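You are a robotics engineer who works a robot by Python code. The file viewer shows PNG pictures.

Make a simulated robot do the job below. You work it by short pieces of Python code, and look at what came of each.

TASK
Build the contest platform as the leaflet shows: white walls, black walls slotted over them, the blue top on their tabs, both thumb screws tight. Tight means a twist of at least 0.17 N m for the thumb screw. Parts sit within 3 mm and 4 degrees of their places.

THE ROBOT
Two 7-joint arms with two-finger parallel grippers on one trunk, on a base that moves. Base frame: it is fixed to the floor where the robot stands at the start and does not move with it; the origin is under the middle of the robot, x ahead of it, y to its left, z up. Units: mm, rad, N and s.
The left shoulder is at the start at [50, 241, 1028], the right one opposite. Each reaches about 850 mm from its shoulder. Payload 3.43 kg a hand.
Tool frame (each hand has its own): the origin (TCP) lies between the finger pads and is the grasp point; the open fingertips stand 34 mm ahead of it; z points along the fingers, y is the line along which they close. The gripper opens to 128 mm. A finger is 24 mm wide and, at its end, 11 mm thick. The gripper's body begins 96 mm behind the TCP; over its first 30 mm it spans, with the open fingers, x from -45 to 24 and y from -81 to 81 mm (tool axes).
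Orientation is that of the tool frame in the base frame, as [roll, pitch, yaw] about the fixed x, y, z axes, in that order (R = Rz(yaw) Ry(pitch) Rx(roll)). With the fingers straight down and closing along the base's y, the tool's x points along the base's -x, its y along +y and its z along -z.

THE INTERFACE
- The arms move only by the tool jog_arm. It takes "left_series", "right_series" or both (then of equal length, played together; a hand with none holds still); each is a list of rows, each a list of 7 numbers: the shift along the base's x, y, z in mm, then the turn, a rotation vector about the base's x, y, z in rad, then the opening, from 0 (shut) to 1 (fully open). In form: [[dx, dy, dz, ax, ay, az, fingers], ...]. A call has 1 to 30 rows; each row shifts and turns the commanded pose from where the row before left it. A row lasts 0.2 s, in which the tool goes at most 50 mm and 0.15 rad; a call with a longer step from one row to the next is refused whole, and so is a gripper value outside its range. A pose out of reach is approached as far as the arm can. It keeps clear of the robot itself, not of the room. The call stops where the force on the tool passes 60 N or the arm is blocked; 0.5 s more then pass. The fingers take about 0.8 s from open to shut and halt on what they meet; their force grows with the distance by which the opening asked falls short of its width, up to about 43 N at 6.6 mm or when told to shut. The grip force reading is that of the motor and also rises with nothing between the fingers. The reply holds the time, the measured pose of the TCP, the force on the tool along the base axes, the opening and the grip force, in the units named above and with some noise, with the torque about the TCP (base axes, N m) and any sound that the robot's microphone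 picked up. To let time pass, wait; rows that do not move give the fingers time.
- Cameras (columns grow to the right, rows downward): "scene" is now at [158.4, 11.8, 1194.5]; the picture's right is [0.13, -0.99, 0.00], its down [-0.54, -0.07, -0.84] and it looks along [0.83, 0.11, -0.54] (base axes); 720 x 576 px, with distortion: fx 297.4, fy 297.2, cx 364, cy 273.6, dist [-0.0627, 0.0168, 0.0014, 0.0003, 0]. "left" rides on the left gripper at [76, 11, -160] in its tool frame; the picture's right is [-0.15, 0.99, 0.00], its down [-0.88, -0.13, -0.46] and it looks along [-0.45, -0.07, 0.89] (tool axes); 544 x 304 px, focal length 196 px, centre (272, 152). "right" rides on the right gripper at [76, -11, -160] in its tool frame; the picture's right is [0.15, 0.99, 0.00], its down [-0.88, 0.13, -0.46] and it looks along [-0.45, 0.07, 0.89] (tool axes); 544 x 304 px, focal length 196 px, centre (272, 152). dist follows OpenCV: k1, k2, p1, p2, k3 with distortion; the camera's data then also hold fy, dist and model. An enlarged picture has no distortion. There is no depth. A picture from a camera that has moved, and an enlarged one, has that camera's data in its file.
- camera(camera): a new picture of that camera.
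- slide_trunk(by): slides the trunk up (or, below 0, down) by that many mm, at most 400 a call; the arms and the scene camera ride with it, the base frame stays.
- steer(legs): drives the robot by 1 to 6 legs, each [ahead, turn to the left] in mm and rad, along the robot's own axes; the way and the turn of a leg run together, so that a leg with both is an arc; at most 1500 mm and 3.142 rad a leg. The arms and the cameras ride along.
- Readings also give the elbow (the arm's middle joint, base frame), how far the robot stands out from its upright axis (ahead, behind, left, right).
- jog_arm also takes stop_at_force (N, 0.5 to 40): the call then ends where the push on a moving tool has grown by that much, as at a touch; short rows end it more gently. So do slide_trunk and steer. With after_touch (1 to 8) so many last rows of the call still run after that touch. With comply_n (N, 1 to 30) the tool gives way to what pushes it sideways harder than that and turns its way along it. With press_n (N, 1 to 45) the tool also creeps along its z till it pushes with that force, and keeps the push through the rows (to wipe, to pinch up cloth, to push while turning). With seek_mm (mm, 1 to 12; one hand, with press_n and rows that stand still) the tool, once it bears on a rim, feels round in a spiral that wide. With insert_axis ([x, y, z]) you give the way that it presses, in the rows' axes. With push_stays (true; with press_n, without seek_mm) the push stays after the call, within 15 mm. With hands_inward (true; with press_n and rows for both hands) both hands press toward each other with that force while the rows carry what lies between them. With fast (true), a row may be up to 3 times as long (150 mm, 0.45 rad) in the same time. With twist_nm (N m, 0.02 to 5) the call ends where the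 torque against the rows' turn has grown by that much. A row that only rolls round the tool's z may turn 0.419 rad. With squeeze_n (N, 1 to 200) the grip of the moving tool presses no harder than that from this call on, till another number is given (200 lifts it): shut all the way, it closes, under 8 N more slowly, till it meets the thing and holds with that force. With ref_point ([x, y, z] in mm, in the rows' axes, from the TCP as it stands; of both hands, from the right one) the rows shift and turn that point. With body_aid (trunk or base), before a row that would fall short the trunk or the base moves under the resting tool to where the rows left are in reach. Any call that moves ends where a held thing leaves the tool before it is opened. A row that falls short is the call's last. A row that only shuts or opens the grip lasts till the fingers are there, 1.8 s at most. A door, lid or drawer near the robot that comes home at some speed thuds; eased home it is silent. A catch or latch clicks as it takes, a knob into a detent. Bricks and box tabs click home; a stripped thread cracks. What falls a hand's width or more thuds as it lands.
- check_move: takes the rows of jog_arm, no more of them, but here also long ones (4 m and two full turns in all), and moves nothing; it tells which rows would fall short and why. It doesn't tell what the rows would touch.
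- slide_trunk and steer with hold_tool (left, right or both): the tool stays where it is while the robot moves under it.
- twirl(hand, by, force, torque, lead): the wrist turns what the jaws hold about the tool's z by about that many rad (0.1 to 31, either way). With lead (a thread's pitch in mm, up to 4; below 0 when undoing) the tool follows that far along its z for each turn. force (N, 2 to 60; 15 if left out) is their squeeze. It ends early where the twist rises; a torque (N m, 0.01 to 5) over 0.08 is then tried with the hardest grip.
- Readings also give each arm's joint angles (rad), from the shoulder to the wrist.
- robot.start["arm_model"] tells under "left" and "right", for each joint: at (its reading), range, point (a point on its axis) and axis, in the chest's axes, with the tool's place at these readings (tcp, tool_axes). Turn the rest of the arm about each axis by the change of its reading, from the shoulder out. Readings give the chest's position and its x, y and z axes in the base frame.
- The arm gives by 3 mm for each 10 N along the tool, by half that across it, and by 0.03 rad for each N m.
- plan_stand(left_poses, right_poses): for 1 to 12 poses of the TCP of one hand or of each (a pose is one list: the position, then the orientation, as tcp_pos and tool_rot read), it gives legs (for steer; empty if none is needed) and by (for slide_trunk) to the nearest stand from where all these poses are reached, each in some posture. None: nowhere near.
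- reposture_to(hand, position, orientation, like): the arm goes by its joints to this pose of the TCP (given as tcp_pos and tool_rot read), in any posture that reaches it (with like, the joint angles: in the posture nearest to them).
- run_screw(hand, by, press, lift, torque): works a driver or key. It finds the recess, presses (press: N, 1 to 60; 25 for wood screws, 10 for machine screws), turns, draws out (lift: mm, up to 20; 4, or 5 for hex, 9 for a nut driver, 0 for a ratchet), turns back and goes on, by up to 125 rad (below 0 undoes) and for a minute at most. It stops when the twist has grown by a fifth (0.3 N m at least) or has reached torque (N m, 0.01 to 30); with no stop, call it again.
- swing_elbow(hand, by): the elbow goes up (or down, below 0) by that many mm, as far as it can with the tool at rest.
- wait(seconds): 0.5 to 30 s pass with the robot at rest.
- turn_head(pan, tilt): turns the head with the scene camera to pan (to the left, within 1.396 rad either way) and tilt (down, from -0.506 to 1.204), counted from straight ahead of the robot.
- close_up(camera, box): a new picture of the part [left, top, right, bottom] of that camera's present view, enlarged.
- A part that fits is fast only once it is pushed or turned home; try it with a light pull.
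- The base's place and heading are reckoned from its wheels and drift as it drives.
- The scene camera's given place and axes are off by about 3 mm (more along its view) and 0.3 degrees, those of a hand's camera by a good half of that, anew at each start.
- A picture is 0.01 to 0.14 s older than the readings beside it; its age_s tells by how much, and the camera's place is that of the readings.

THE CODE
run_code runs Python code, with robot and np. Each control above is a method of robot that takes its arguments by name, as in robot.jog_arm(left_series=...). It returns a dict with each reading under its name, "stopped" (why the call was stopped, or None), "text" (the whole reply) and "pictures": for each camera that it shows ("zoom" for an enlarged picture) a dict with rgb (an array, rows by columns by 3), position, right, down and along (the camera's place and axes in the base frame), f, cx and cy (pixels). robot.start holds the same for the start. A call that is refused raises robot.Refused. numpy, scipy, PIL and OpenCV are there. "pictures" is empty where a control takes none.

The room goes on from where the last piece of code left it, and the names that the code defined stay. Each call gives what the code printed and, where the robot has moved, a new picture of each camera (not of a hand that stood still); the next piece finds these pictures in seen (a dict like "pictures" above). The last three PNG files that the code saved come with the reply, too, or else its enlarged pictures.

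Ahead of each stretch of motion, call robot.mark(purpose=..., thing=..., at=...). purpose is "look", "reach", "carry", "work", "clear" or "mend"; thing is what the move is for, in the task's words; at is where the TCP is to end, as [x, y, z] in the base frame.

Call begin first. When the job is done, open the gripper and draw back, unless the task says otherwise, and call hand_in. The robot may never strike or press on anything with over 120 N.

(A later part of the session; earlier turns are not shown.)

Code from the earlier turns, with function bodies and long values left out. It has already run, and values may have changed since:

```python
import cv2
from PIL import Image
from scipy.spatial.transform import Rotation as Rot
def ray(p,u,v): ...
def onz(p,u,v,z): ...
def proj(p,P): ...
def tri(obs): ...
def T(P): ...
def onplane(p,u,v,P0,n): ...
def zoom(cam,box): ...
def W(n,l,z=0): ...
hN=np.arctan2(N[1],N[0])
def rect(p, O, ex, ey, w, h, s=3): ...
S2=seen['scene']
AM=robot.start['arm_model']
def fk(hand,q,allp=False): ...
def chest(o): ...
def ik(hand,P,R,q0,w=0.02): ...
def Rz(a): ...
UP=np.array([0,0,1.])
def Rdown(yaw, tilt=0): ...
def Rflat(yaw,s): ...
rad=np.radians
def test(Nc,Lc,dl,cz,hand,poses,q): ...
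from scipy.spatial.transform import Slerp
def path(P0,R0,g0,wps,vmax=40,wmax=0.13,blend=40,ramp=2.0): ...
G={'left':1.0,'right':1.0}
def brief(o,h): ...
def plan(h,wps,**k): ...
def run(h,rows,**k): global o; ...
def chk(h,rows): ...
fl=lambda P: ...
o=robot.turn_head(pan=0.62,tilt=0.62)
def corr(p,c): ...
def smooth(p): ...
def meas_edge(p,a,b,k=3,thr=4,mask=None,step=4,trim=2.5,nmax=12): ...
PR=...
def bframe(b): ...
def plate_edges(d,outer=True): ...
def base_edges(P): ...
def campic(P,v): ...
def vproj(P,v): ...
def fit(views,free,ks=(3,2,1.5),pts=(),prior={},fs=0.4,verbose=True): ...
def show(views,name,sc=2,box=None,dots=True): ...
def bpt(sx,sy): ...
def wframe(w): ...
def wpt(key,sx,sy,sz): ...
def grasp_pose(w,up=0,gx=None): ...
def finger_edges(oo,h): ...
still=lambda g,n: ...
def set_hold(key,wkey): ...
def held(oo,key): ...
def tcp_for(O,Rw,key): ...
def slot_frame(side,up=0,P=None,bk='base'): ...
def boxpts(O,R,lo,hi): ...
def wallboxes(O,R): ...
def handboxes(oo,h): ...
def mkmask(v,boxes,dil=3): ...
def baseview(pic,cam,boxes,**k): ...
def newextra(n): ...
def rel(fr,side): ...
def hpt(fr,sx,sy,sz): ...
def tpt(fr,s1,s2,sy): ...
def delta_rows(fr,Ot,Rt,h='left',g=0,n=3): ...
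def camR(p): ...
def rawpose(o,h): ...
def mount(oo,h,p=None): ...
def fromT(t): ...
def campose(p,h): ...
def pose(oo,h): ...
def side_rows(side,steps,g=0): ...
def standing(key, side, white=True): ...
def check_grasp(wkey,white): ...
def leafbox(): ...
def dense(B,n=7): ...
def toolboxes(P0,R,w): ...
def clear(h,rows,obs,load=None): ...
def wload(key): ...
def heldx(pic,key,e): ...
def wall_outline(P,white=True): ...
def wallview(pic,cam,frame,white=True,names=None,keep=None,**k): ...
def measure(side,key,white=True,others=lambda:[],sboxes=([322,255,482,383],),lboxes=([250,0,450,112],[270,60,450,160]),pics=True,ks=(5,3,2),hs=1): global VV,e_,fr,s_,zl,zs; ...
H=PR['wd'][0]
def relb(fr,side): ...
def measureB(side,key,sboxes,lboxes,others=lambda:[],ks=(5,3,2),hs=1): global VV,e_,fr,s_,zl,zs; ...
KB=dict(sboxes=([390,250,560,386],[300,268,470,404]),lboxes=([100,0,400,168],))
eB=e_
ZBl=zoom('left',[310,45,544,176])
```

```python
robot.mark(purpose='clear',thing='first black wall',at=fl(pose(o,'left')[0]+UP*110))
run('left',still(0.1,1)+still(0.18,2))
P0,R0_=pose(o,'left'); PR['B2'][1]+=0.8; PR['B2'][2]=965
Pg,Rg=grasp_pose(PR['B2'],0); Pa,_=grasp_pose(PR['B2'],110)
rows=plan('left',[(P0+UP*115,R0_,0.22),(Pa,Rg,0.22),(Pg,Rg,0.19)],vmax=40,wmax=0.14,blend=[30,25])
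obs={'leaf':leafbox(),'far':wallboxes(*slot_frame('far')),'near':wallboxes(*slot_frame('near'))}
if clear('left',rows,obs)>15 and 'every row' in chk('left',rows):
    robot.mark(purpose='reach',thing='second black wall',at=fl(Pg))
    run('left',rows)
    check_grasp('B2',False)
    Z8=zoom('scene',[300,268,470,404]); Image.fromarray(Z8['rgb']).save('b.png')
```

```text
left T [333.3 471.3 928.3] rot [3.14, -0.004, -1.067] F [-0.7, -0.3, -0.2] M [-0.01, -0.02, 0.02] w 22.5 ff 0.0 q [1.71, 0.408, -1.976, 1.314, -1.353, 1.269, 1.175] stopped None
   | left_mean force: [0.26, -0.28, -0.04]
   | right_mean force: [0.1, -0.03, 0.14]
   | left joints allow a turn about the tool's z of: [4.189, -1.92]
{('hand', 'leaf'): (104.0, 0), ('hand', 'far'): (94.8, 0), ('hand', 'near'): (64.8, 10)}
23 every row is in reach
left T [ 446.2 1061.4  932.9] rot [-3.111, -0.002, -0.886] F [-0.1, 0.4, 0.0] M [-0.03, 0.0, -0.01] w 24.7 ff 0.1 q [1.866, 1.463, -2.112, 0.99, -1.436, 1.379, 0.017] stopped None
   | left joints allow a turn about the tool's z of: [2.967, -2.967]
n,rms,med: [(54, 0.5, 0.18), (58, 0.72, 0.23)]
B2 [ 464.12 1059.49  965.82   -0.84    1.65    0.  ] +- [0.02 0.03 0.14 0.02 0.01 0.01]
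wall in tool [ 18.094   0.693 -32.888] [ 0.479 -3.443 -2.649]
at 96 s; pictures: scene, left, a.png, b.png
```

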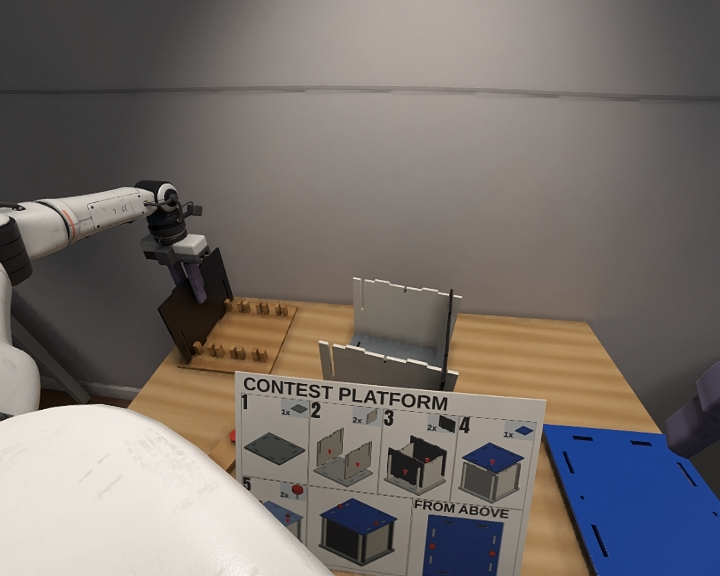

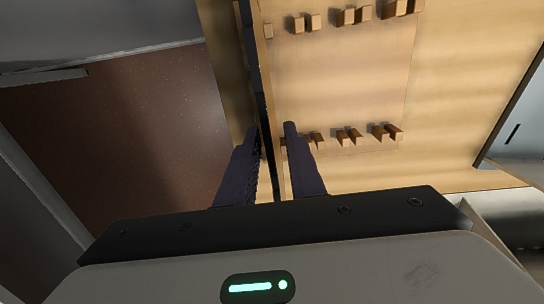

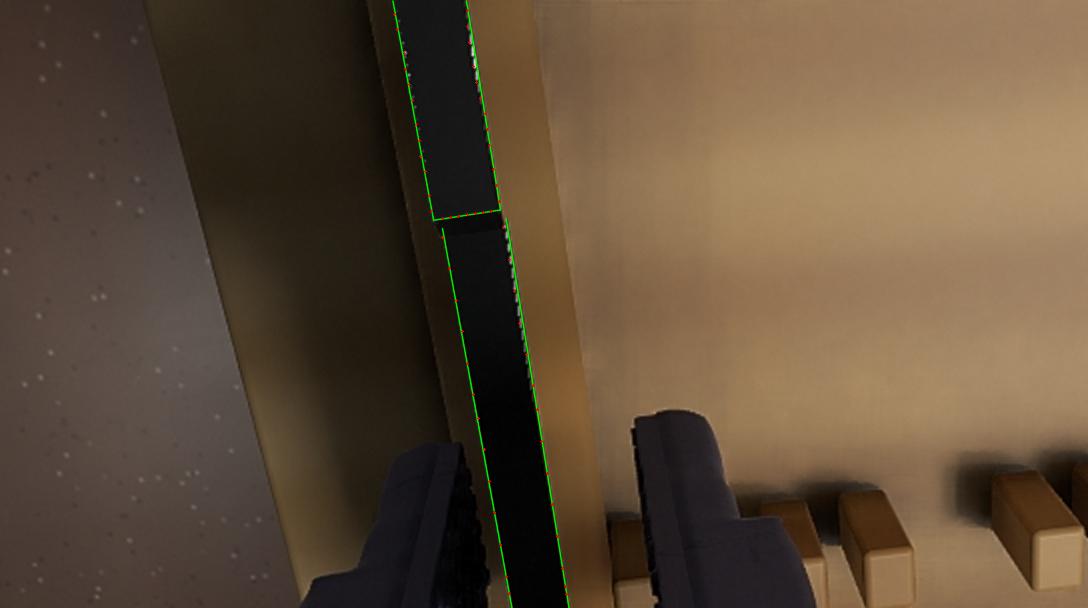

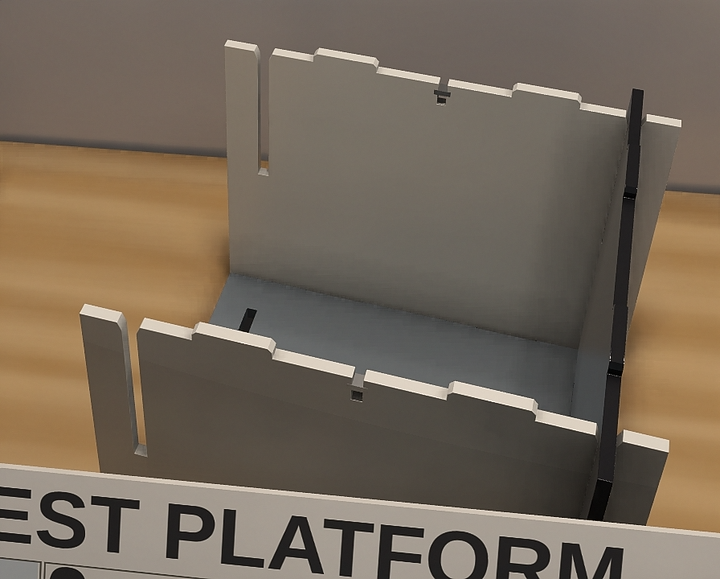

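```python
run('left',still(0.1,1)+still(0,3))
set_hold('h4','B2'); PR['h4'][1]=0.3; PR['h4'][3]=-0.8
P0,R0_=pose(o,'left')
Pt,Rt=tcp_for(*slot_frame('left',H+20),'h4')
Pl=P0-R0_[:,2]*80; Pm=Pt+(P0-Pt)*0.38; Pm[2]=Pt[2]+25
rows=plan('left',[(Pl,R0_,0),(Pm,Rt,0),(Pt+UP*30,Rt,0),(Pt,Rt,0)],vmax=30,wmax=0.14,blend=[25,50,20])
obs={'leaf':leafbox(),'far':wallboxes(*slot_frame('far')),'near':wallboxes(*slot_frame('near'))}
if clear('left',rows,obs,wload('h4'))>10 and 'every row' in chk('left',rows):
    robot.mark(purpose='carry',thing='second black wall',at=fl(Pt-UP*(H+20)))
    run('left',rows+still(0,2)); print(T(Pt))
    KB=dict(sboxes=([260,220,440,364],[300,268,470,404]),lboxes=([180,0,480,168],),others=lambda:wallboxes(*slot_frame('right')))
    measureB('left','h4',**KB)
    eB2=e_; ZS2=zoom('left',[140,140,260,207]); Image.fromarray(ZS2['rgb']).save('c.png')
```

```text
left T [ 446.5 1061.3  932. ] rot [-3.115, -0.003, -0.882] F [0.2, -0.4, 0.1] M [-0.02, 0.06, -0.04] w 5.7 ff 42.7 q [1.864, 1.463, -2.11, 0.99, -1.435, 1.379, 0.019] stopped None
   | left_mean force: [-0.26, -0.26, -0.04]
   | right_mean force: [-0.18, -0.03, 0.08]
   | left joints allow a turn about the tool's z of: [2.967, -2.967]
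hold [ 17.803   0.693 -33.763] [ 2.048 -4.214  1.322]
{('hand', 'leaf'): (201.3, 20), ('hand', 'far'): (132.9, 20), ('hand', 'near'): (132.9, 20), ('load', 'leaf'): (90.6, 20), ('load', 'far'): (17.5, 20), ('load', 'near'): (16.6, 20)}
21 every row is in reach
left T [ 371.2  670.1 1128.9] rot [-3.136, 0.002, -1.059] F [-0.8, -0.1, -3.3] M [0.04, 0.03, -0.05] w 5.7 ff 43.2 q [2.124, 0.937, -1.888, 1.541, -1.257, 1.723, 0.911] stopped None
   | left_mean force: [0.11, 0.23, -3.73]
   | right_mean force: [0.06, 0.43, 0.5]
   | left joints allow a turn about the tool's z of: [3.84, -2.094]
[ 374.02   670.524 1128.858]
n,rms,med: [(80, 0.22, 0.06), (13, 0.08, 0.05), (77, 0.39, 0.17), (12, 0.13, 0.14), (12, 0.04, 0.05), (82, 0.4, 0.18), (57, 0.14, 0.1), (58, 0.33, 0.15), (10, 0.13, 0.14), (148, 0.21, 0.12), (158, 0.2, 0.12), (135, 0.19, 0.07), (193, 0.36, 0.13), (204, 0.16, 0.09), (100, 0.22, 0.09)]
base [371.83 566.52 772.15 -11.03] +- [0.32 0.28 0.1  0.05]
h4 [ 18.44   0.34 -32.27  -0.63  -3.38   0.62] +- [0.01 0.02 0.09 0.12 0.76 0.24]
e19 [ 0.88 -0.42 -1.01 -1.32 -1.2  -1.47] +- [0.38 0.48 0.34 0.93 0.71 0.66]
s19 [-0.1   0.3  -0.22 -0.66  0.29  0.04] +- [0.35 0.46 0.32 0.71 0.56 0.68]
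WF [ 0.18 -0.09 -0.34 -2.67 -0.19  1.26] +- [0.12 0.26 0.36 1.49 0.61 0.75]
WN [ 0.1   0.07  0.35  3.19 -0.26  1.48] +- [0.14 0.27 0.32 1.57 0.7  0.81]
near mouth offset [-1.84 -1.28 19.51]
far mouth offset [-2.79 -0.72 18.89]
tab- [ -2.56  -1.19 204.8 ] tab+ [ -2.56  -0.93 204.1 ] top [ -1.33  -1.91 204.45] rot mrad [4.4 6.4 2.3]
at 103 s; pictures: scene, left, a.png, b.png, c.png
```

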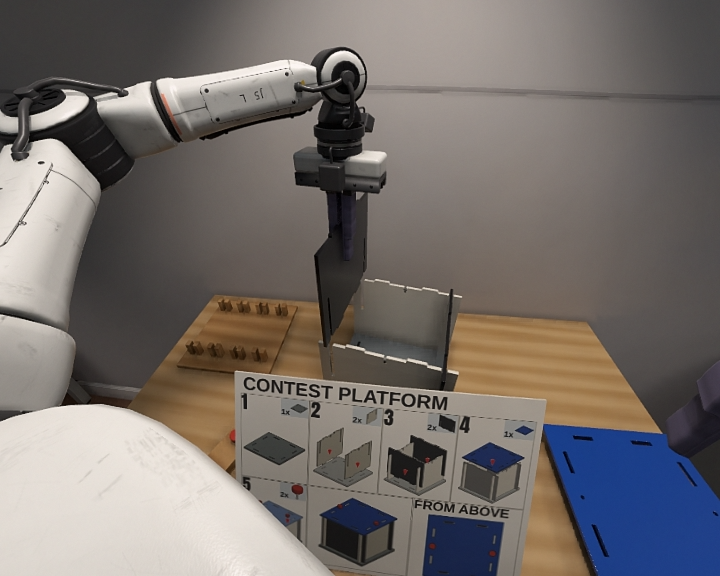

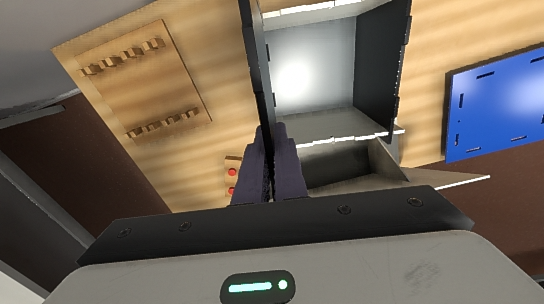

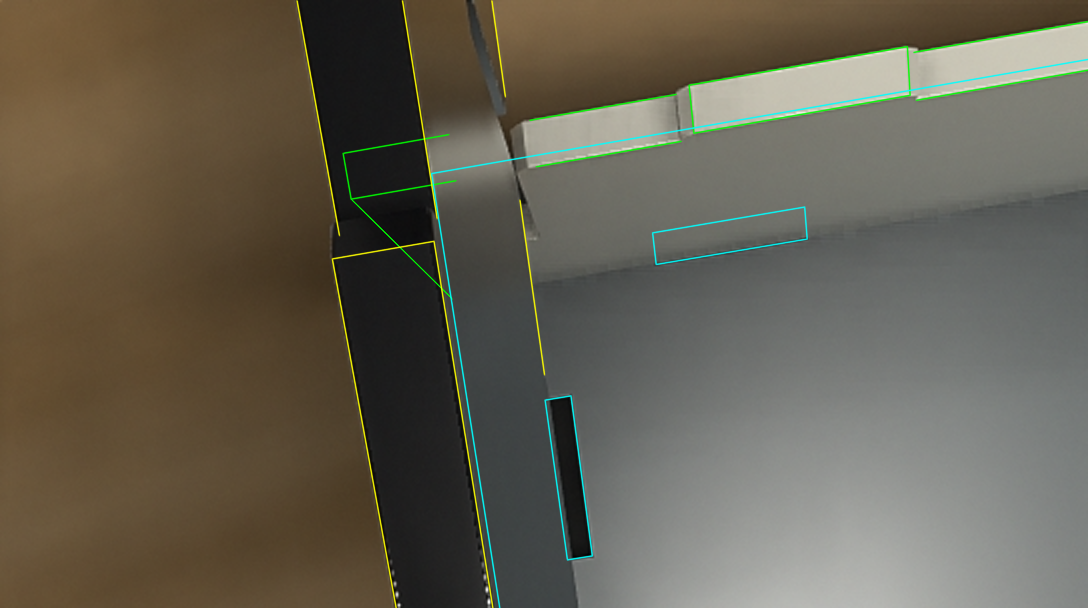

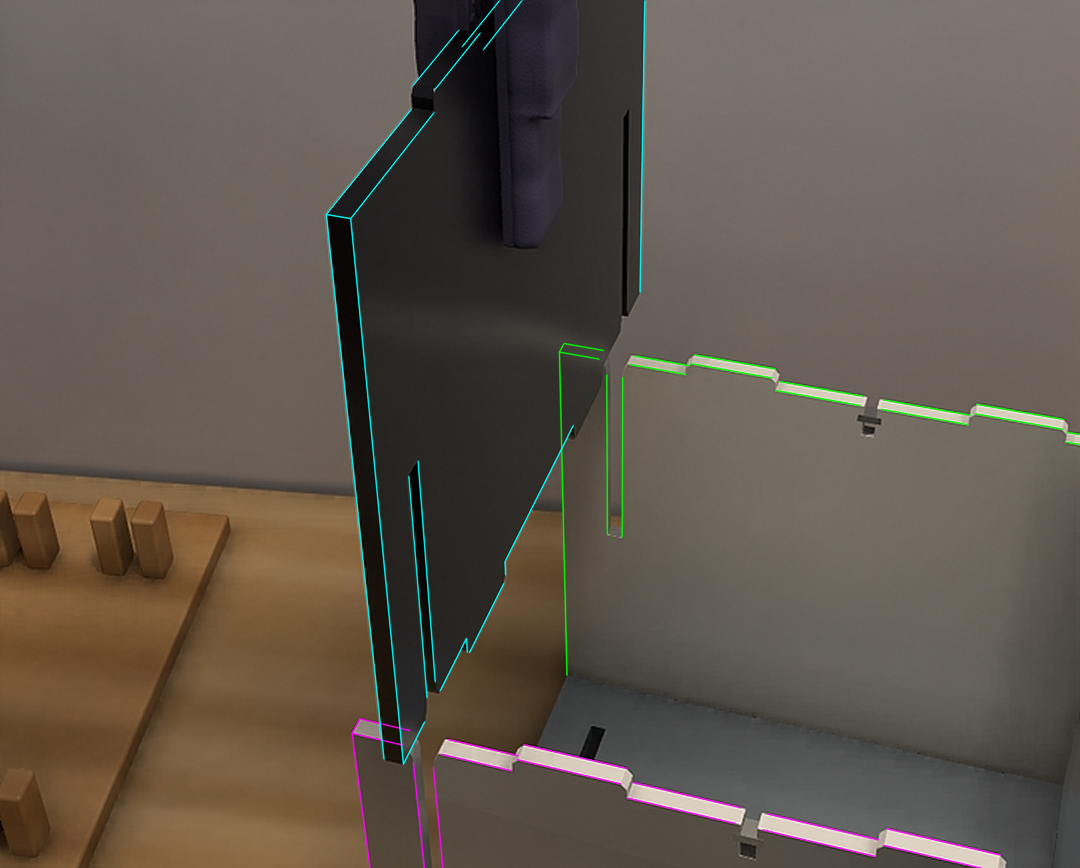

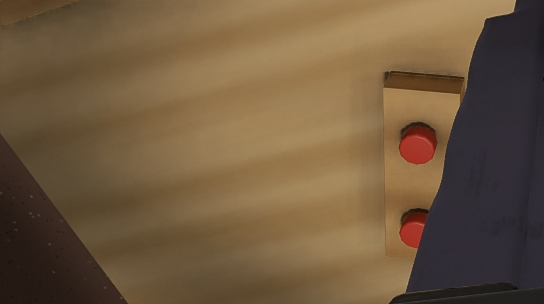

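```python
run('left',side_rows('left',[(0.5,0.45,-3,-0.001,-0.0015,-0.0005),(0.5,0.45,-4,-0.001,-0.0015,-0.0005),(0.3,0.3,-4,-0.001,-0.001,-0.0005)]+[(0,0,-4)]*5+[(0,0,-6)]*12)+still(0,2),stop_at_force=6)
measureB('left','h4',hs=0.3,**KB)
```

```text
left T [ 372.5  672.3 1026.7] rot [3.14, -0.008, -1.059] F [-0.5, 0.0, -3.6] M [0.03, 0.04, -0.03] w 5.7 ff 42.9 q [1.97, 1.0, -1.967, 1.656, -1.37, 1.494, 0.941] stopped None
   | left_mean force: [-0.48, -0.4, -3.51]
   | right_mean force: [-0.1, 0.04, 0.01]
   | left joints allow a turn about the tool's z of: [3.84, -2.094]
n,rms,med: [(44, 0.38, 0.23), (12, 0.09, 0.06), (72, 0.61, 0.18), (12, 0.06, 0.04), (80, 0.43, 0.21), (11, 0.22, 0.14), (14, 0.47, 0.29), (112, 0.17, 0.11), (113, 0.14, 0.13), (102, 0.6, 0.11), (156, 0.19, 0.13), (159, 0.11, 0.08), (108, 0.52, 0.18)]
base [371.88 566.61 772.16 -11.03] +- [0.28 0.29 0.1  0.04]
h4 [ 18.44   0.36 -32.34  -0.64  -3.52   0.2 ] +- [0.01 0.02 0.09 0.14 0.58 0.24]
e20 [ 0.72 -0.92 -0.53 -0.38  0.34 -1.68] +- [0.36 0.46 0.33 0.99 0.79 0.65]
s20 [ 0.    0.29 -0.05 -0.21 -0.06  0.43] +- [0.34 0.43 0.29 0.64 0.54 0.76]
WF [-0.06 -0.03 -0.18 -3.04 -1.18 -0.82] +- [0.12 0.29 0.29 1.61 0.84 0.89]
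WN [-0.07  0.07  0.36  1.33 -0.14  1.07] +- [0.14 0.3  0.28 1.91 0.79 0.96]
near mouth offset [  0.2   -0.15 -83.99]
far mouth offset [ -0.71   0.02 -82.95]
tab- [ -0.07   0.02 101.72] tab+ [ -0.07   0.21 101.93] top [ -0.44   0.4  101.83] rot mrad [-1.5 -1.9  1.8]
at 108 s; pictures: scene, left, a.png, b.png
```

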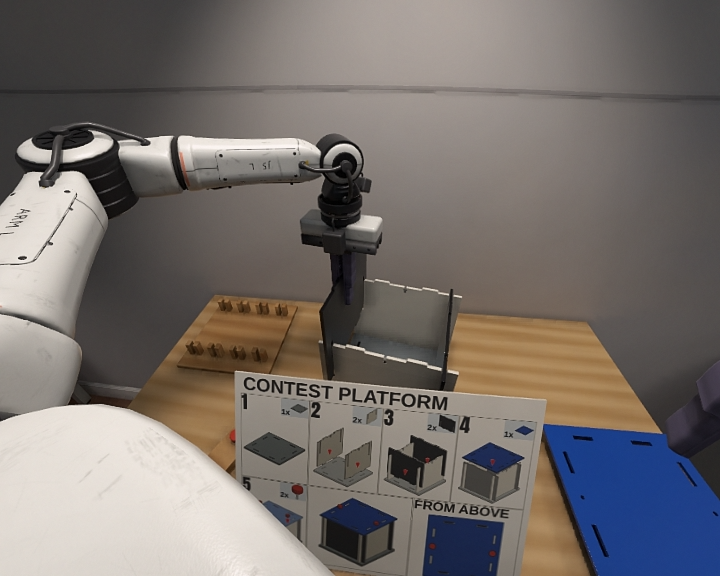

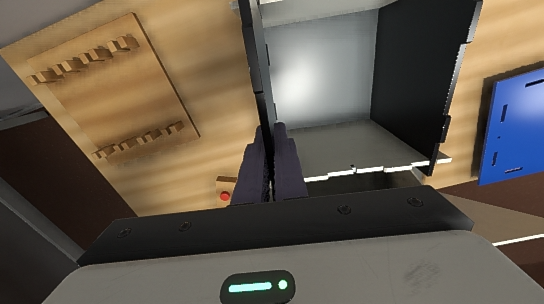

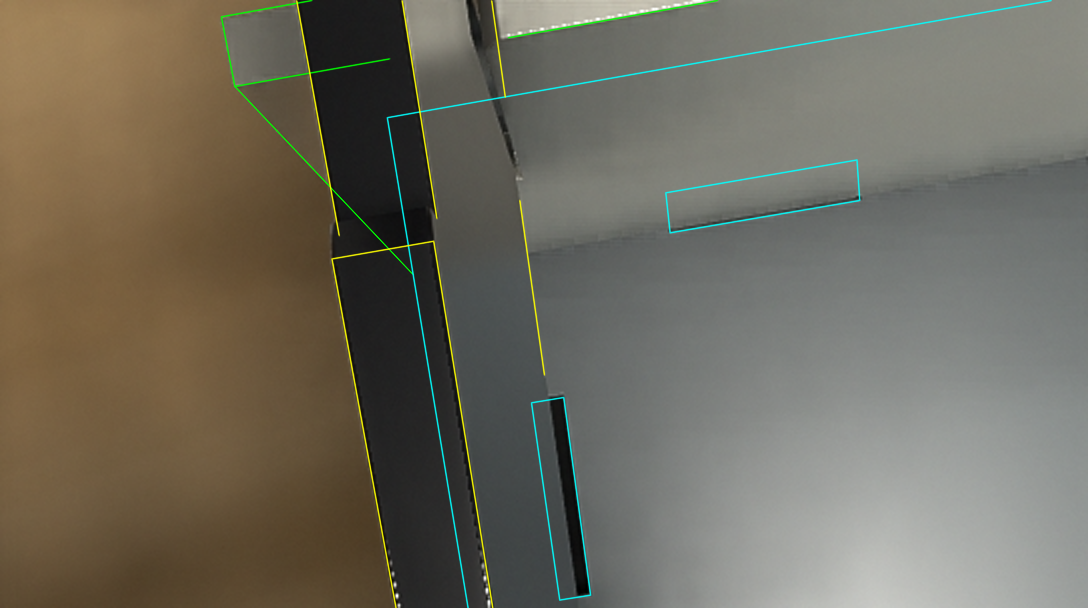

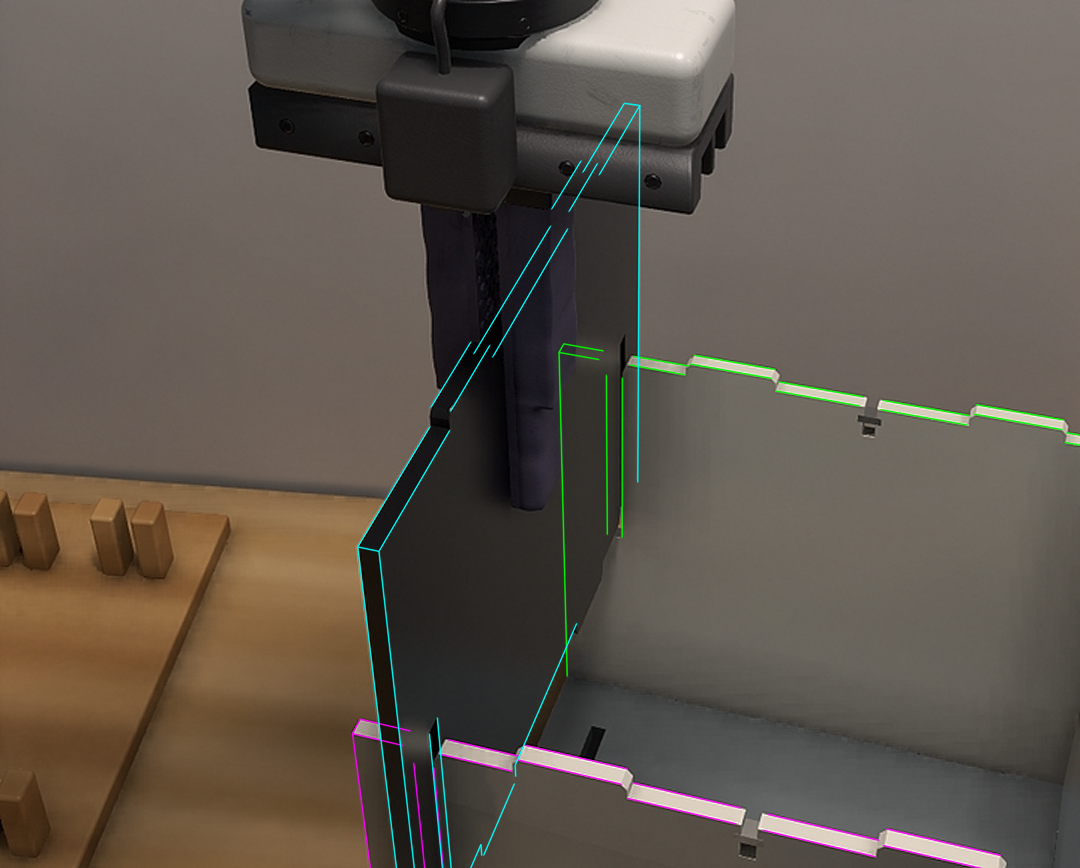

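```python
robot.mark(purpose='work',thing='second black wall',at=fl(pose(o,'left')[0]-UP*102))
run('left',side_rows('left',[(0,-0.1,-2),(0,-0.1,-3),(0,0,-4),(0,0,-4)]+[(0,0,-6)]*12+[(0,0,-4),(0,0,-3)]+[(0,0,-2)]*7)+still(0,2),stop_at_force=10)
measureB('left','h4',hs=0.3,**KB)
```

```text
left T [373.7 671.3 924.1] rot [3.141, -0.003, -1.06] F [-0.3, 0.2, -1.7] M [-0.01, 0.03, -0.01] w 5.7 ff 43.2 q [1.763, 0.986, -2.011, 1.646, -1.485, 1.285, 0.958] stopped stopped in row 27 (left hand): the force on the tool changed by as much as was asked; the commanded pose now lies on the row's line, as far along as the tool got
   | left_mean force: [1.26, -0.56, 5.72]
   | right_mean force: [-0.21, 0.11, -0.23]
   | left joints allow a turn about the tool's z of: [3.84, -2.094]
   | stopped in row 27 (left hand): the force on the tool changed by as much as was asked; the commanded pose now lies on the row's line, as far along as the tool got
n,rms,med: [(12, 0.23, 0.07), (76, 0.4, 0.15), (77, 0.81, 0.16), (9, 0.1, 0.06), (72, 0.17, 0.11), (107, 0.13, 0.11), (46, 0.27, 0.1), (116, 0.13, 0.09), (150, 0.1, 0.08), (60, 0.34, 0.14)]
base [371.86 566.57 772.17 -11.01] +- [0.28 0.28 0.1  0.06]
h4 [ 18.45   0.38 -32.18  -0.4   -3.7    0.41] +- [0.01 0.02 0.08 0.14 0.62 0.25]
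e21 [-0.   -0.43 -0.05  0.23 -0.35 -2.97] +- [0.55 0.82 0.52 1.78 1.57 1.38]
s21 [-0.09  0.21  0.13 -0.76  0.1   0.35] +- [0.36 0.4  0.32 0.7  0.67 0.8 ]
WF [ 0.1  -0.04  0.05  0.6   0.06  1.89] +- [0.41 0.32 0.27 1.85 0.8  1.64]
WN [ 0.06  0.02  0.09  1.31 -0.05  1.3 ] +- [0.37 0.31 0.24 1.96 0.83 1.43]
near mouth offset [   1.06    0.25 -186.66]
far mouth offset [   1.05    0.9  -186.45]
tab- [ 0.71  0.33 -1.26] tab+ [ 0.71  0.65 -1.16] top [ 0.53  0.57 -1.21] rot mrad [-0.4 -0.9  2.9]
at 114 s; pictures: scene, left, a.png, b.png
```

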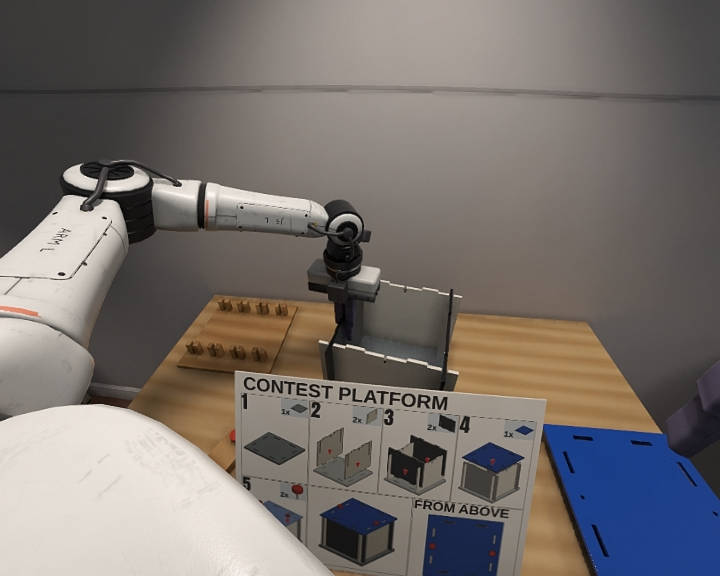

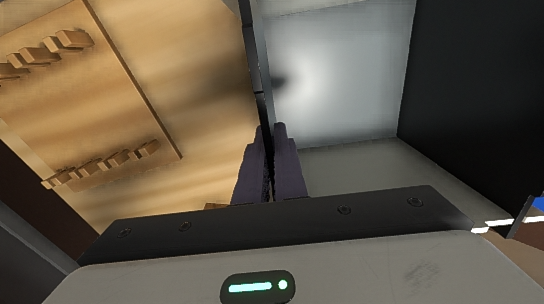

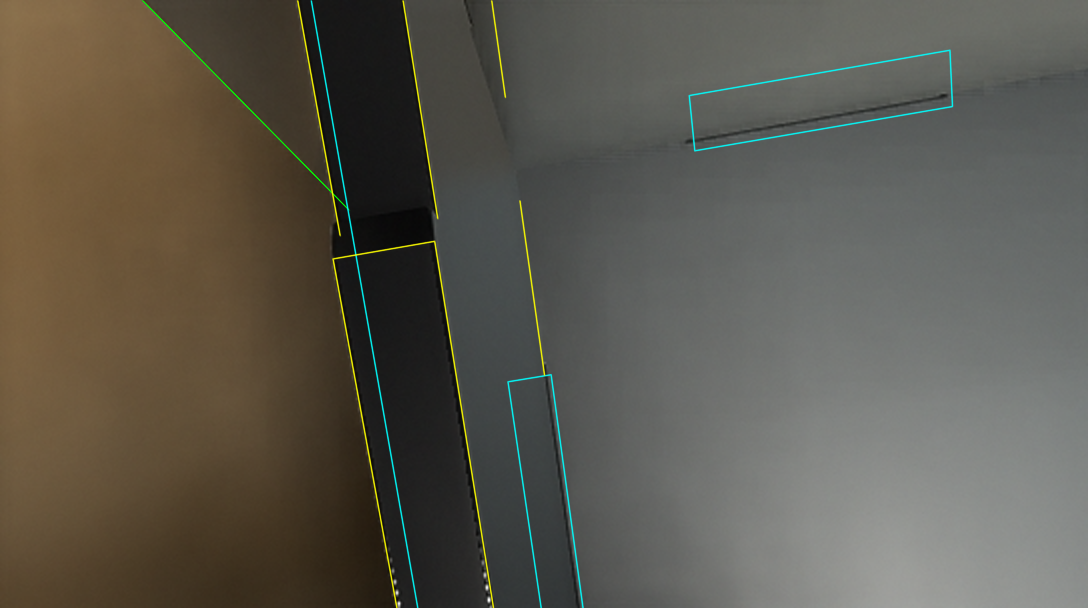

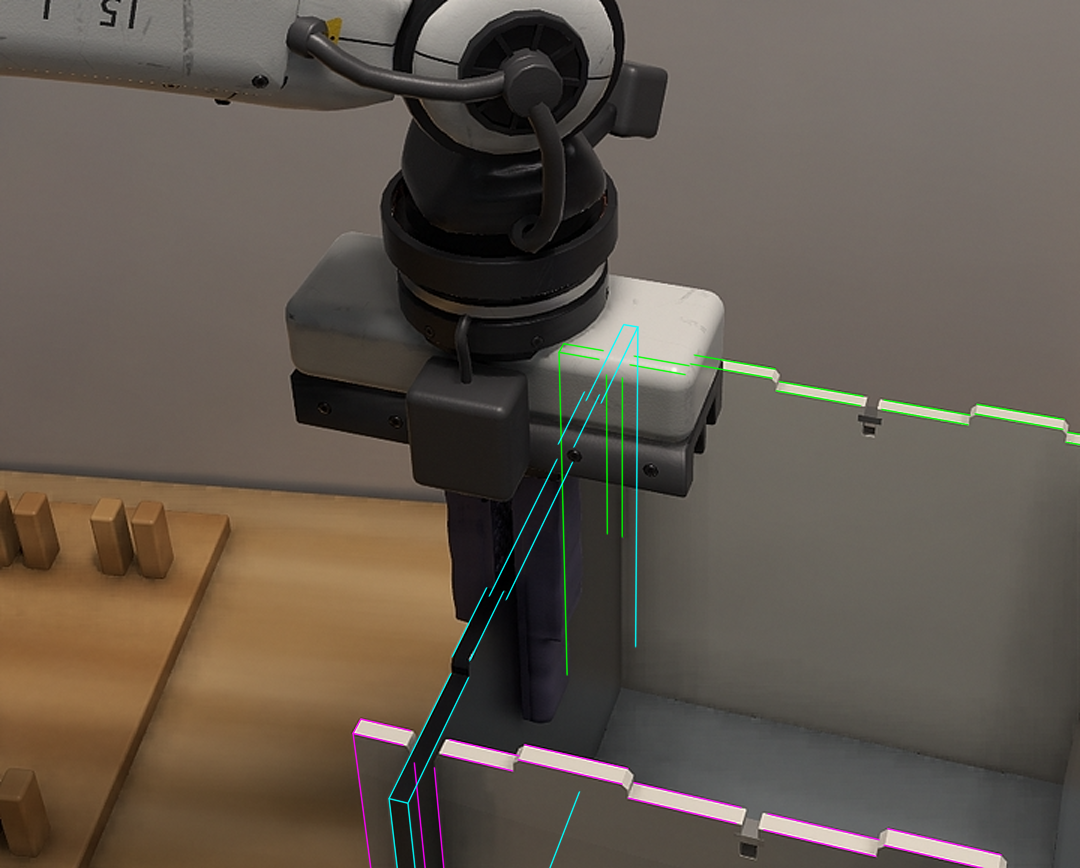

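```python
P0,R0_=pose(o,'left'); Pk=W(385,635,1140)
robot.mark(purpose='clear',thing='second black wall',at=fl(Pk))
G['left']=0.18
rows=still(0.1,1)+still(0.18,3)+plan('left',[(P0+UP*100,R0_,0.25),(Pk,R0_,0.36)],vmax=35,blend=20)
run('left',rows)
Z9=zoom('scene',[300,268,470,404]); Z9l=zoom('left',[170,0,490,179]); Zbs=zoom('scene',[530,420,720,572]); Zbr=zoom('right',[150,85,340,191])
# blue top: n,l,z(top face),yaw,roll,pitch
PR['tdim']=PR['dim'].copy(); PR['tdim'][3:]=[18.8,3.7]; PR['top']=np.array([138.,138,792,-0.8,0,0])
def top_edges(P,key='top'):
    O,R=wframe(P[key]); return plate_edges(np.r_[P['dim'][:3],P['tdim'][3:]])@R.T+O
def toppt(sx,sy,key='top'): return lambda P:wframe(P[key])[0]+wframe(P[key])[1]@np.array([sx,sy,0])*P['dim'][0]
vt=[dict(pic=ZBl,cam='left',extra=eB,edges=top_edges),dict(pic=Zbs,cam='scene',edges=top_edges),dict(pic=Zbr,cam='right',edges=top_edges)]
for v,n in zip(vt,'abc'): show([v],n+'.png',sc=1.5)
```

```text
left T [ 385.1  634.  1140.7] rot [3.138, -0.003, -1.062] F [0.5, 0.1, -0.4] M [0.01, 0.01, 0.06] w 45.4 ff 0.1 q [2.073, 0.82, -1.827, 1.407, -1.258, 1.737, 0.902] stopped None
   | left joints allow a turn about the tool's z of: [3.84, -2.094]
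at 118 s; pictures: scene, left, a.png, b.png, c.png
```

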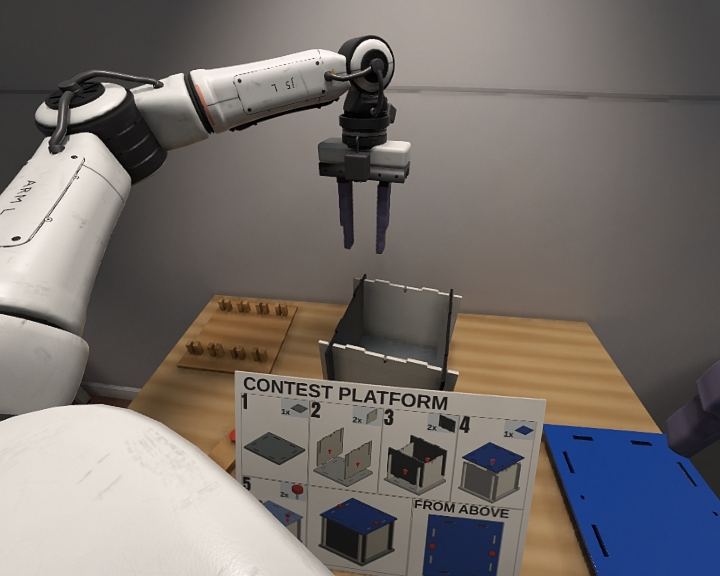

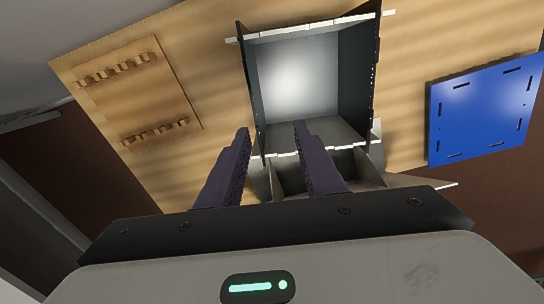

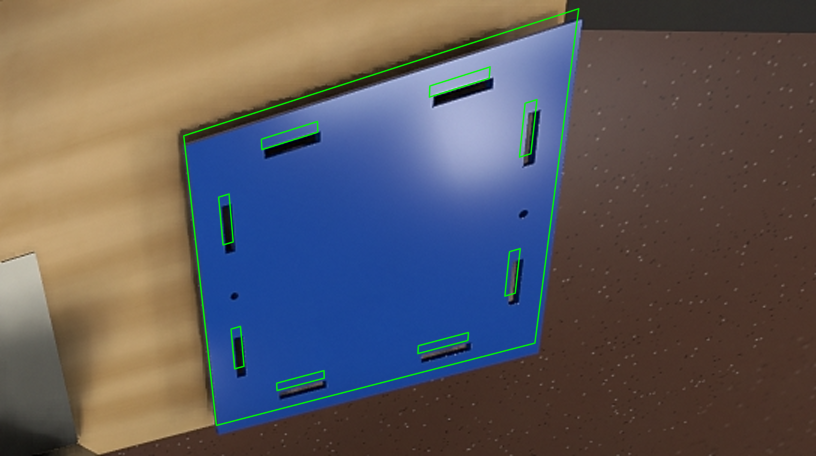

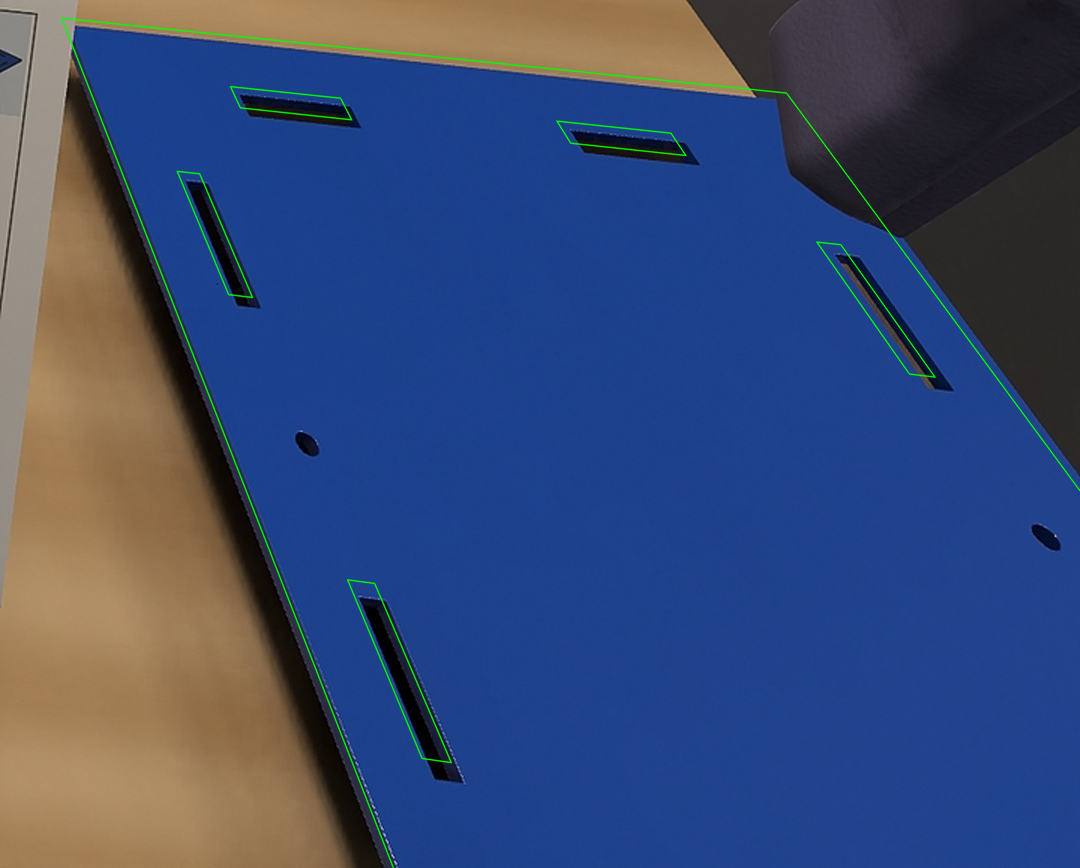

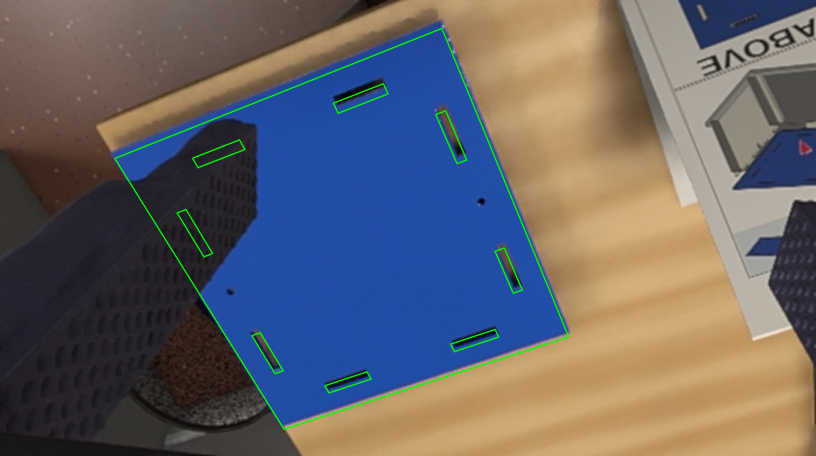

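```python
tp={'top':(np.array([133.,137,792,-0.8,0,0]),np.array([20,20,20,3,.01,.01]))}
ptt=[(vt[0],toppt(1,1),(185/1.5,143/1.5)),(vt[0],toppt(1,-1),(582/1.5,20/1.5)),(vt[0],toppt(-1,-1),(539/1.5,352/1.5)),(vt[0],toppt(-1,1),(219/1.5,434/1.5)),(vt[1],toppt(1,1),(70/1.5,26/1.5)),(vt[2],toppt(-1,1),(442/1.5,22/1.5)),(vt[2],toppt(1,1),(567/1.5,332/1.5))]
fit([],['top'],ks=(1,),pts=ptt,prior=tp,verbose=False)
for v in vt[1:]: mkmask(v,handboxes(o,'right'),dil=6)
vt[1]['extra']=newextra('s22')
fit(vt,['top','tdim','right','s22'],ks=(4,2),prior=tp)
show([vt[1]],'a.png',sc=1.5)
print('table edge',T(onz(campic(PR,vt[2]),96/1.5,127/1.5,760)),T(onz(campic(PR,vt[2]),400/1.5,2/1.5,760)),'cabinet',T(onz(S2,625,325,0)),T(onz(S2,600,262,0)))
def solve_all(hand,P,R,cp,cR,n=25):
    rg=np.array(AM[hand]['range']); rs=np.random.RandomState(0); out=[]
    for i in range(n):
        q=rg[:,0]+rs.rand(7)*(rg[:,1]-rg[:,0]); q,ep,er,mg=ik(hand,cR.T@(P-cp),cR.T@R,q,w=0.005)
        if ep<1 and er<0.01: out.append((mg,q,T(cp+cR@fk(hand,q,True)[2][3])))
    for mg,q,e in sorted(out,key=lambda a:-a[0])[:3]: print('   ',round(mg,2),q.round(2),e.round(0))
for dl in (-30,-10,0,5):
    print(dl)
    test(-214,617,dl,1217,'right',[('pre',W(-60,137,789),Rflat(hN,1)),('pick',W(-8,137,789),Rflat(hN,1)),('up',W(20,137,950),Rflat(hN+rad(5),1)),('mid',W(200,220,1030),Rflat(hN+rad(45),1)),('place',W(345,428,960),Rflat(hN+rad(79),1))],o['right_joint angles'])
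```

```text
n,rms,med: [(162, 0.65, 0.21), (168, 0.15, 0.11), (136, 0.35, 0.21)]
top [132.45 139.71 797.92  -0.85   0.     0.01] +- [0.11 0.15 0.22 0.03 0.01 0.02]
tdim [125.22 102.23  55.14  18.63   3.55] +- [400.   400.   400.     0.04   0.02]
right [-3.2   0.22 -1.25 -1.28  3.43  2.96] +- [1.03 1.28 0.51 1.97 1.61 1.11]
s22 [-0.   -0.23 -0.69 -0.61 -0.75 -1.46] +- [0.22 0.4  0.43 0.57 0.54 0.5 ]
table edge [-10.56   -4.153 760.   ] [ -7.719 239.726 760.   ] cabinet [  30.316 -611.26     0.   ] [ 379.668 -601.455    0.   ]
-30
pre      err   0.0 0.000 margin 0.77 [ 0.35  1.13 -1.68  1.39 -2.   -1.24 -1.68] elbow [-385.  123. 1076.]
pick     err   0.0 0.000 margin 0.88 [ 0.42  1.07 -1.65  1.38 -1.97 -1.13 -1.69] elbow [-365.  123. 1064.]
up       err   0.0 0.000 margin 0.60 [ 0.6   1.46 -1.52  1.91 -2.01 -0.8  -1.64] elbow [-417.  103. 1172.]
mid      err   0.0 0.000 margin 0.15 [ 1.41  0.89 -1.95  1.36 -2.71 -0.93 -0.66] elbow [-228.   82. 1177.]
place    err  25.0 0.148 margin 0.07 [ 1.2  -0.14 -2.04  0.13 -2.8  -1.47 -0.42] elbow [ -18.  296. 1098.]
-10
pre      err   0.0 0.000 margin 0.32 [-0.01  1.19 -1.71  1.38 -1.72 -1.68 -1.78] elbow [-260.   95. 1085.]
pick     err   0.0 0.000 margin 0.46 [ 0.08  1.2  -1.67  1.42 -1.71 -1.55 -1.79] elbow [-247.   92. 1086.]
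up       err   0.0 0.000 margin 0.54 [ 0.14  1.72 -1.57  1.98 -1.79 -1.38 -1.79] elbow [-264.   67. 1243.]
mid      err   0.0 0.000 margin 0.09 [ 0.75  1.48 -1.3   1.67 -2.77 -0.89 -0.72] elbow [-224.   62. 1186.]
place    err   0.0 0.000 margin 0.00 [ 1.2   0.43 -1.87  0.61 -2.86 -1.4  -0.54] elbow [  39.  215. 1108.]
0
pre      err  84.5 0.354 margin 0.00 [ 1.63  2.57 -2.57  1.83 -2.86 -0.69 -1.03] elbow [-417.  198. 1186.]
pick     err  83.2 0.330 margin 0.00 [ 1.73  2.57 -2.57  1.88 -2.86 -0.56 -1.03] elbow [-412.  198. 1161.]
up       err   0.0 0.000 margin 0.00 [ 1.72  2.56 -2.56  1.95 -2.71 -0.83 -1.17] elbow [-412.  198. 1162.]
mid      err   0.0 0.000 margin 0.03 [ 1.79  1.82 -2.36  1.75 -2.83 -0.92 -0.72] elbow [-221.   72. 1190.]
place    err   0.0 0.000 margin 0.24 [ 1.32  0.75 -2.12  0.96 -2.62 -1.3  -0.72] elbow [  65.  178. 1147.]
5
pre      err  85.9 0.391 margin 0.00 [ 1.59  2.57 -2.57  1.75 -2.86 -0.78 -1.  ] elbow [-380.  182. 1196.]
pick     err  79.3 0.351 margin 0.00 [ 1.69  2.57 -2.57  1.79 -2.86 -0.67 -1.  ] elbow [-377.  182. 1171.]
up       err   4.0 0.023 margin 0.00 [ 1.58  2.57 -2.57  1.93 -2.58 -0.94 -1.26] elbow [-381.  182. 1197.]
mid      err   0.0 0.000 margin 0.08 [ 1.58  1.93 -2.2   1.77 -2.79 -0.97 -0.77] elbow [-210.   78. 1205.]
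place    err   0.0 0.000 margin 0.20 [ 1.29  0.91 -2.06  1.07 -2.66 -1.26 -0.75] elbow [  70.  165. 1151.]
at 118 s; pictures: a.png
```

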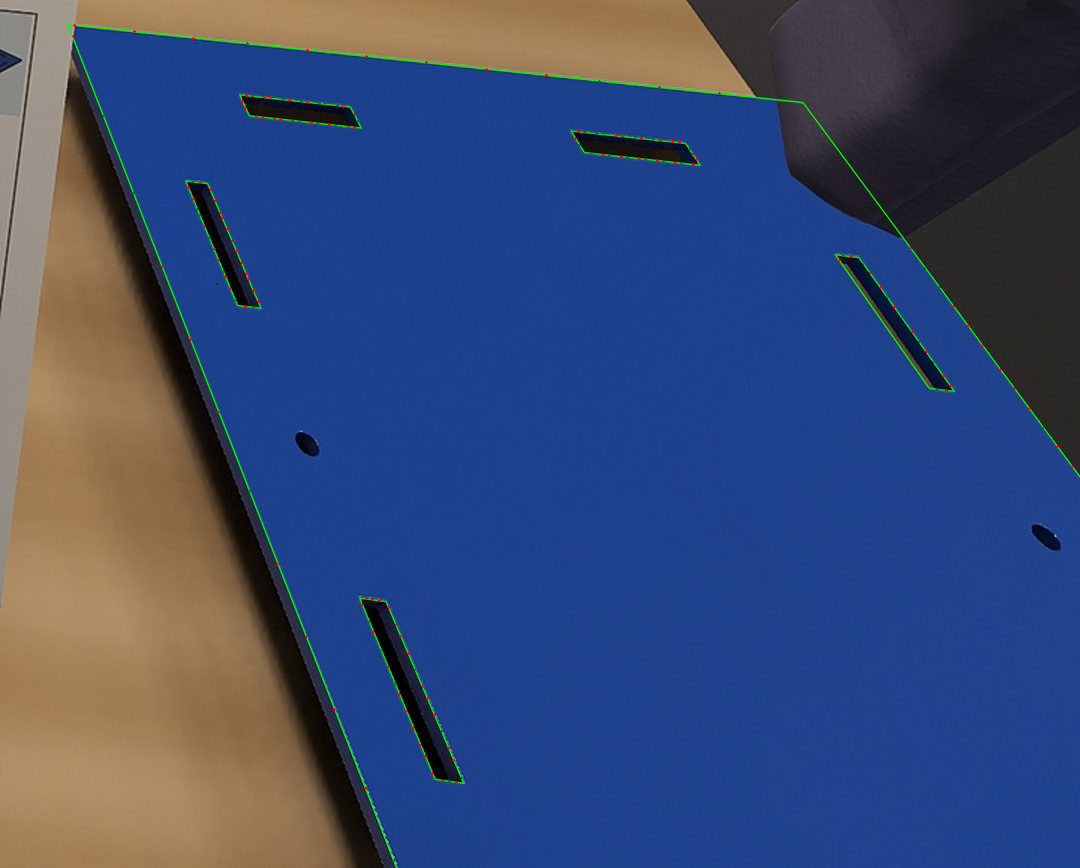

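```python
def top_grasp(depth,dz=0):
    O,R=wframe(np.r_[PR['top'][:4],0,0]); return O+R@np.array([-PR['dim'][0]+depth-34,0,-3+dz]),Rflat(hN+rad(PR['top'][3]),1)
Pp,Rp=top_grasp(-25)
P0,R0_=pose(o,'right'); print(T(P0),T(Pp),Rot.from_matrix(Rp@R0_.T).magnitude())
Rm=Slerp([0,1],Rot.from_matrix(np.array([R0_,Rp])))
Pq=top_grasp(-60,10)[0]
rows=plan('right',[(Pq,Rp,0.24),(Pp,Rp,0.2)],vmax=30,wmax=0.12,blend=20)
table=[np.array([W(n,l,z) for n in (-12,600) for l in (-5,1155) for z in (725,762)])]
def topbox(O,R): return [boxpts(O,R,(-125.2,-125.2,-6),(125.2,125.2,0))]
obs={'leaf':leafbox(),'table':table,'top':topbox(*wframe(PR['top']))}
clear('right',rows,obs); chk('right',rows)
cp,cR=chest(o); q=np.array(o['right_joint angles']); P,R=P0,R0_
for r in rows:
    P=P+r[:3]; R=cv2.Rodrigues(np.array(r[3:6]))[0]@R; q,ep,er,mg=ik('right',cR.T@(P-cp),cR.T@R,q); print(q.round(2),round(ep,1),round(mg,2))
```

```text
[  12.646  323.538 1200.519] [-51.745 142.439 794.918] 1.828830182100011
{('hand', 'leaf'): (117.8, 8), ('hand', 'table'): (9.1, 18), ('hand', 'top'): (25.0, 18)}
19 right hand would fall short: row 8, 13, 14, 15, 16, 17, 18 (row 8: joint 4 at its end (1 is at the shoulder); short by 19.0 mm and 0.087 rad; another posture of the arm reaches the last pose; with body_aid the robot looks for a place from which the rows are in reach)
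[ 1.85  0.65 -1.14  1.96 -1.11  1.99 -1.67] 0.0 0.02
[ 1.8   0.76 -1.12  2.06 -1.15  1.91 -1.66] 0.0 0.1
[ 1.72  0.9  -1.1   2.18 -1.21  1.79 -1.67] 0.0 0.22
[ 1.63  1.07 -1.08  2.3  -1.28  1.65 -1.69] 0.0 0.22
[ 1.53  1.24 -1.09  2.39 -1.35  1.48 -1.74] 0.0 0.12
[ 1.44  1.43 -1.14  2.47 -1.42  1.26 -1.81] 0.0 0.05
[ 1.36  1.61 -1.23  2.51 -1.49  1.02 -1.9 ] 0.2 0.0
[ 1.28  1.74 -1.36  2.51 -1.52  0.77 -2.02] 2.0 0.0
[ 1.21  1.83 -1.52  2.51 -1.58  0.51 -2.11] 0.0 0.0
[ 1.18  1.87 -1.69  2.45 -1.48  0.27 -2.34] 0.0 0.06
[ 1.56  1.92 -2.18  2.37 -1.14  0.21 -2.81] 0.1 0.14
[ 1.96  2.09 -2.57  2.28 -1.07  0.32 -3.  ] 2.8 0.0
[ 1.95  2.13 -2.57  2.25 -1.04  0.33 -3.  ] 19.0 0.0
[ 2.31  2.57 -2.57  2.08 -1.21  0.84 -3.  ] 36.7 0.0
[ 2.33  2.57 -2.57  2.01 -1.16  0.86 -3.  ] 49.7 0.0
[ 2.35  2.57 -2.57  1.92 -1.11  0.89 -3.  ] 63.3 0.0
[ 2.39  2.57 -2.57  1.85 -1.08  0.92 -3.  ] 79.4 0.0
[ 2.43  2.57 -2.57  1.83 -1.1   0.95 -3.  ] 93.8 0.0
[ 2.44  2.57 -2.57  1.82 -1.11  0.96 -3.  ] 99.0 0.0
at 118 s; pictures: scene
```

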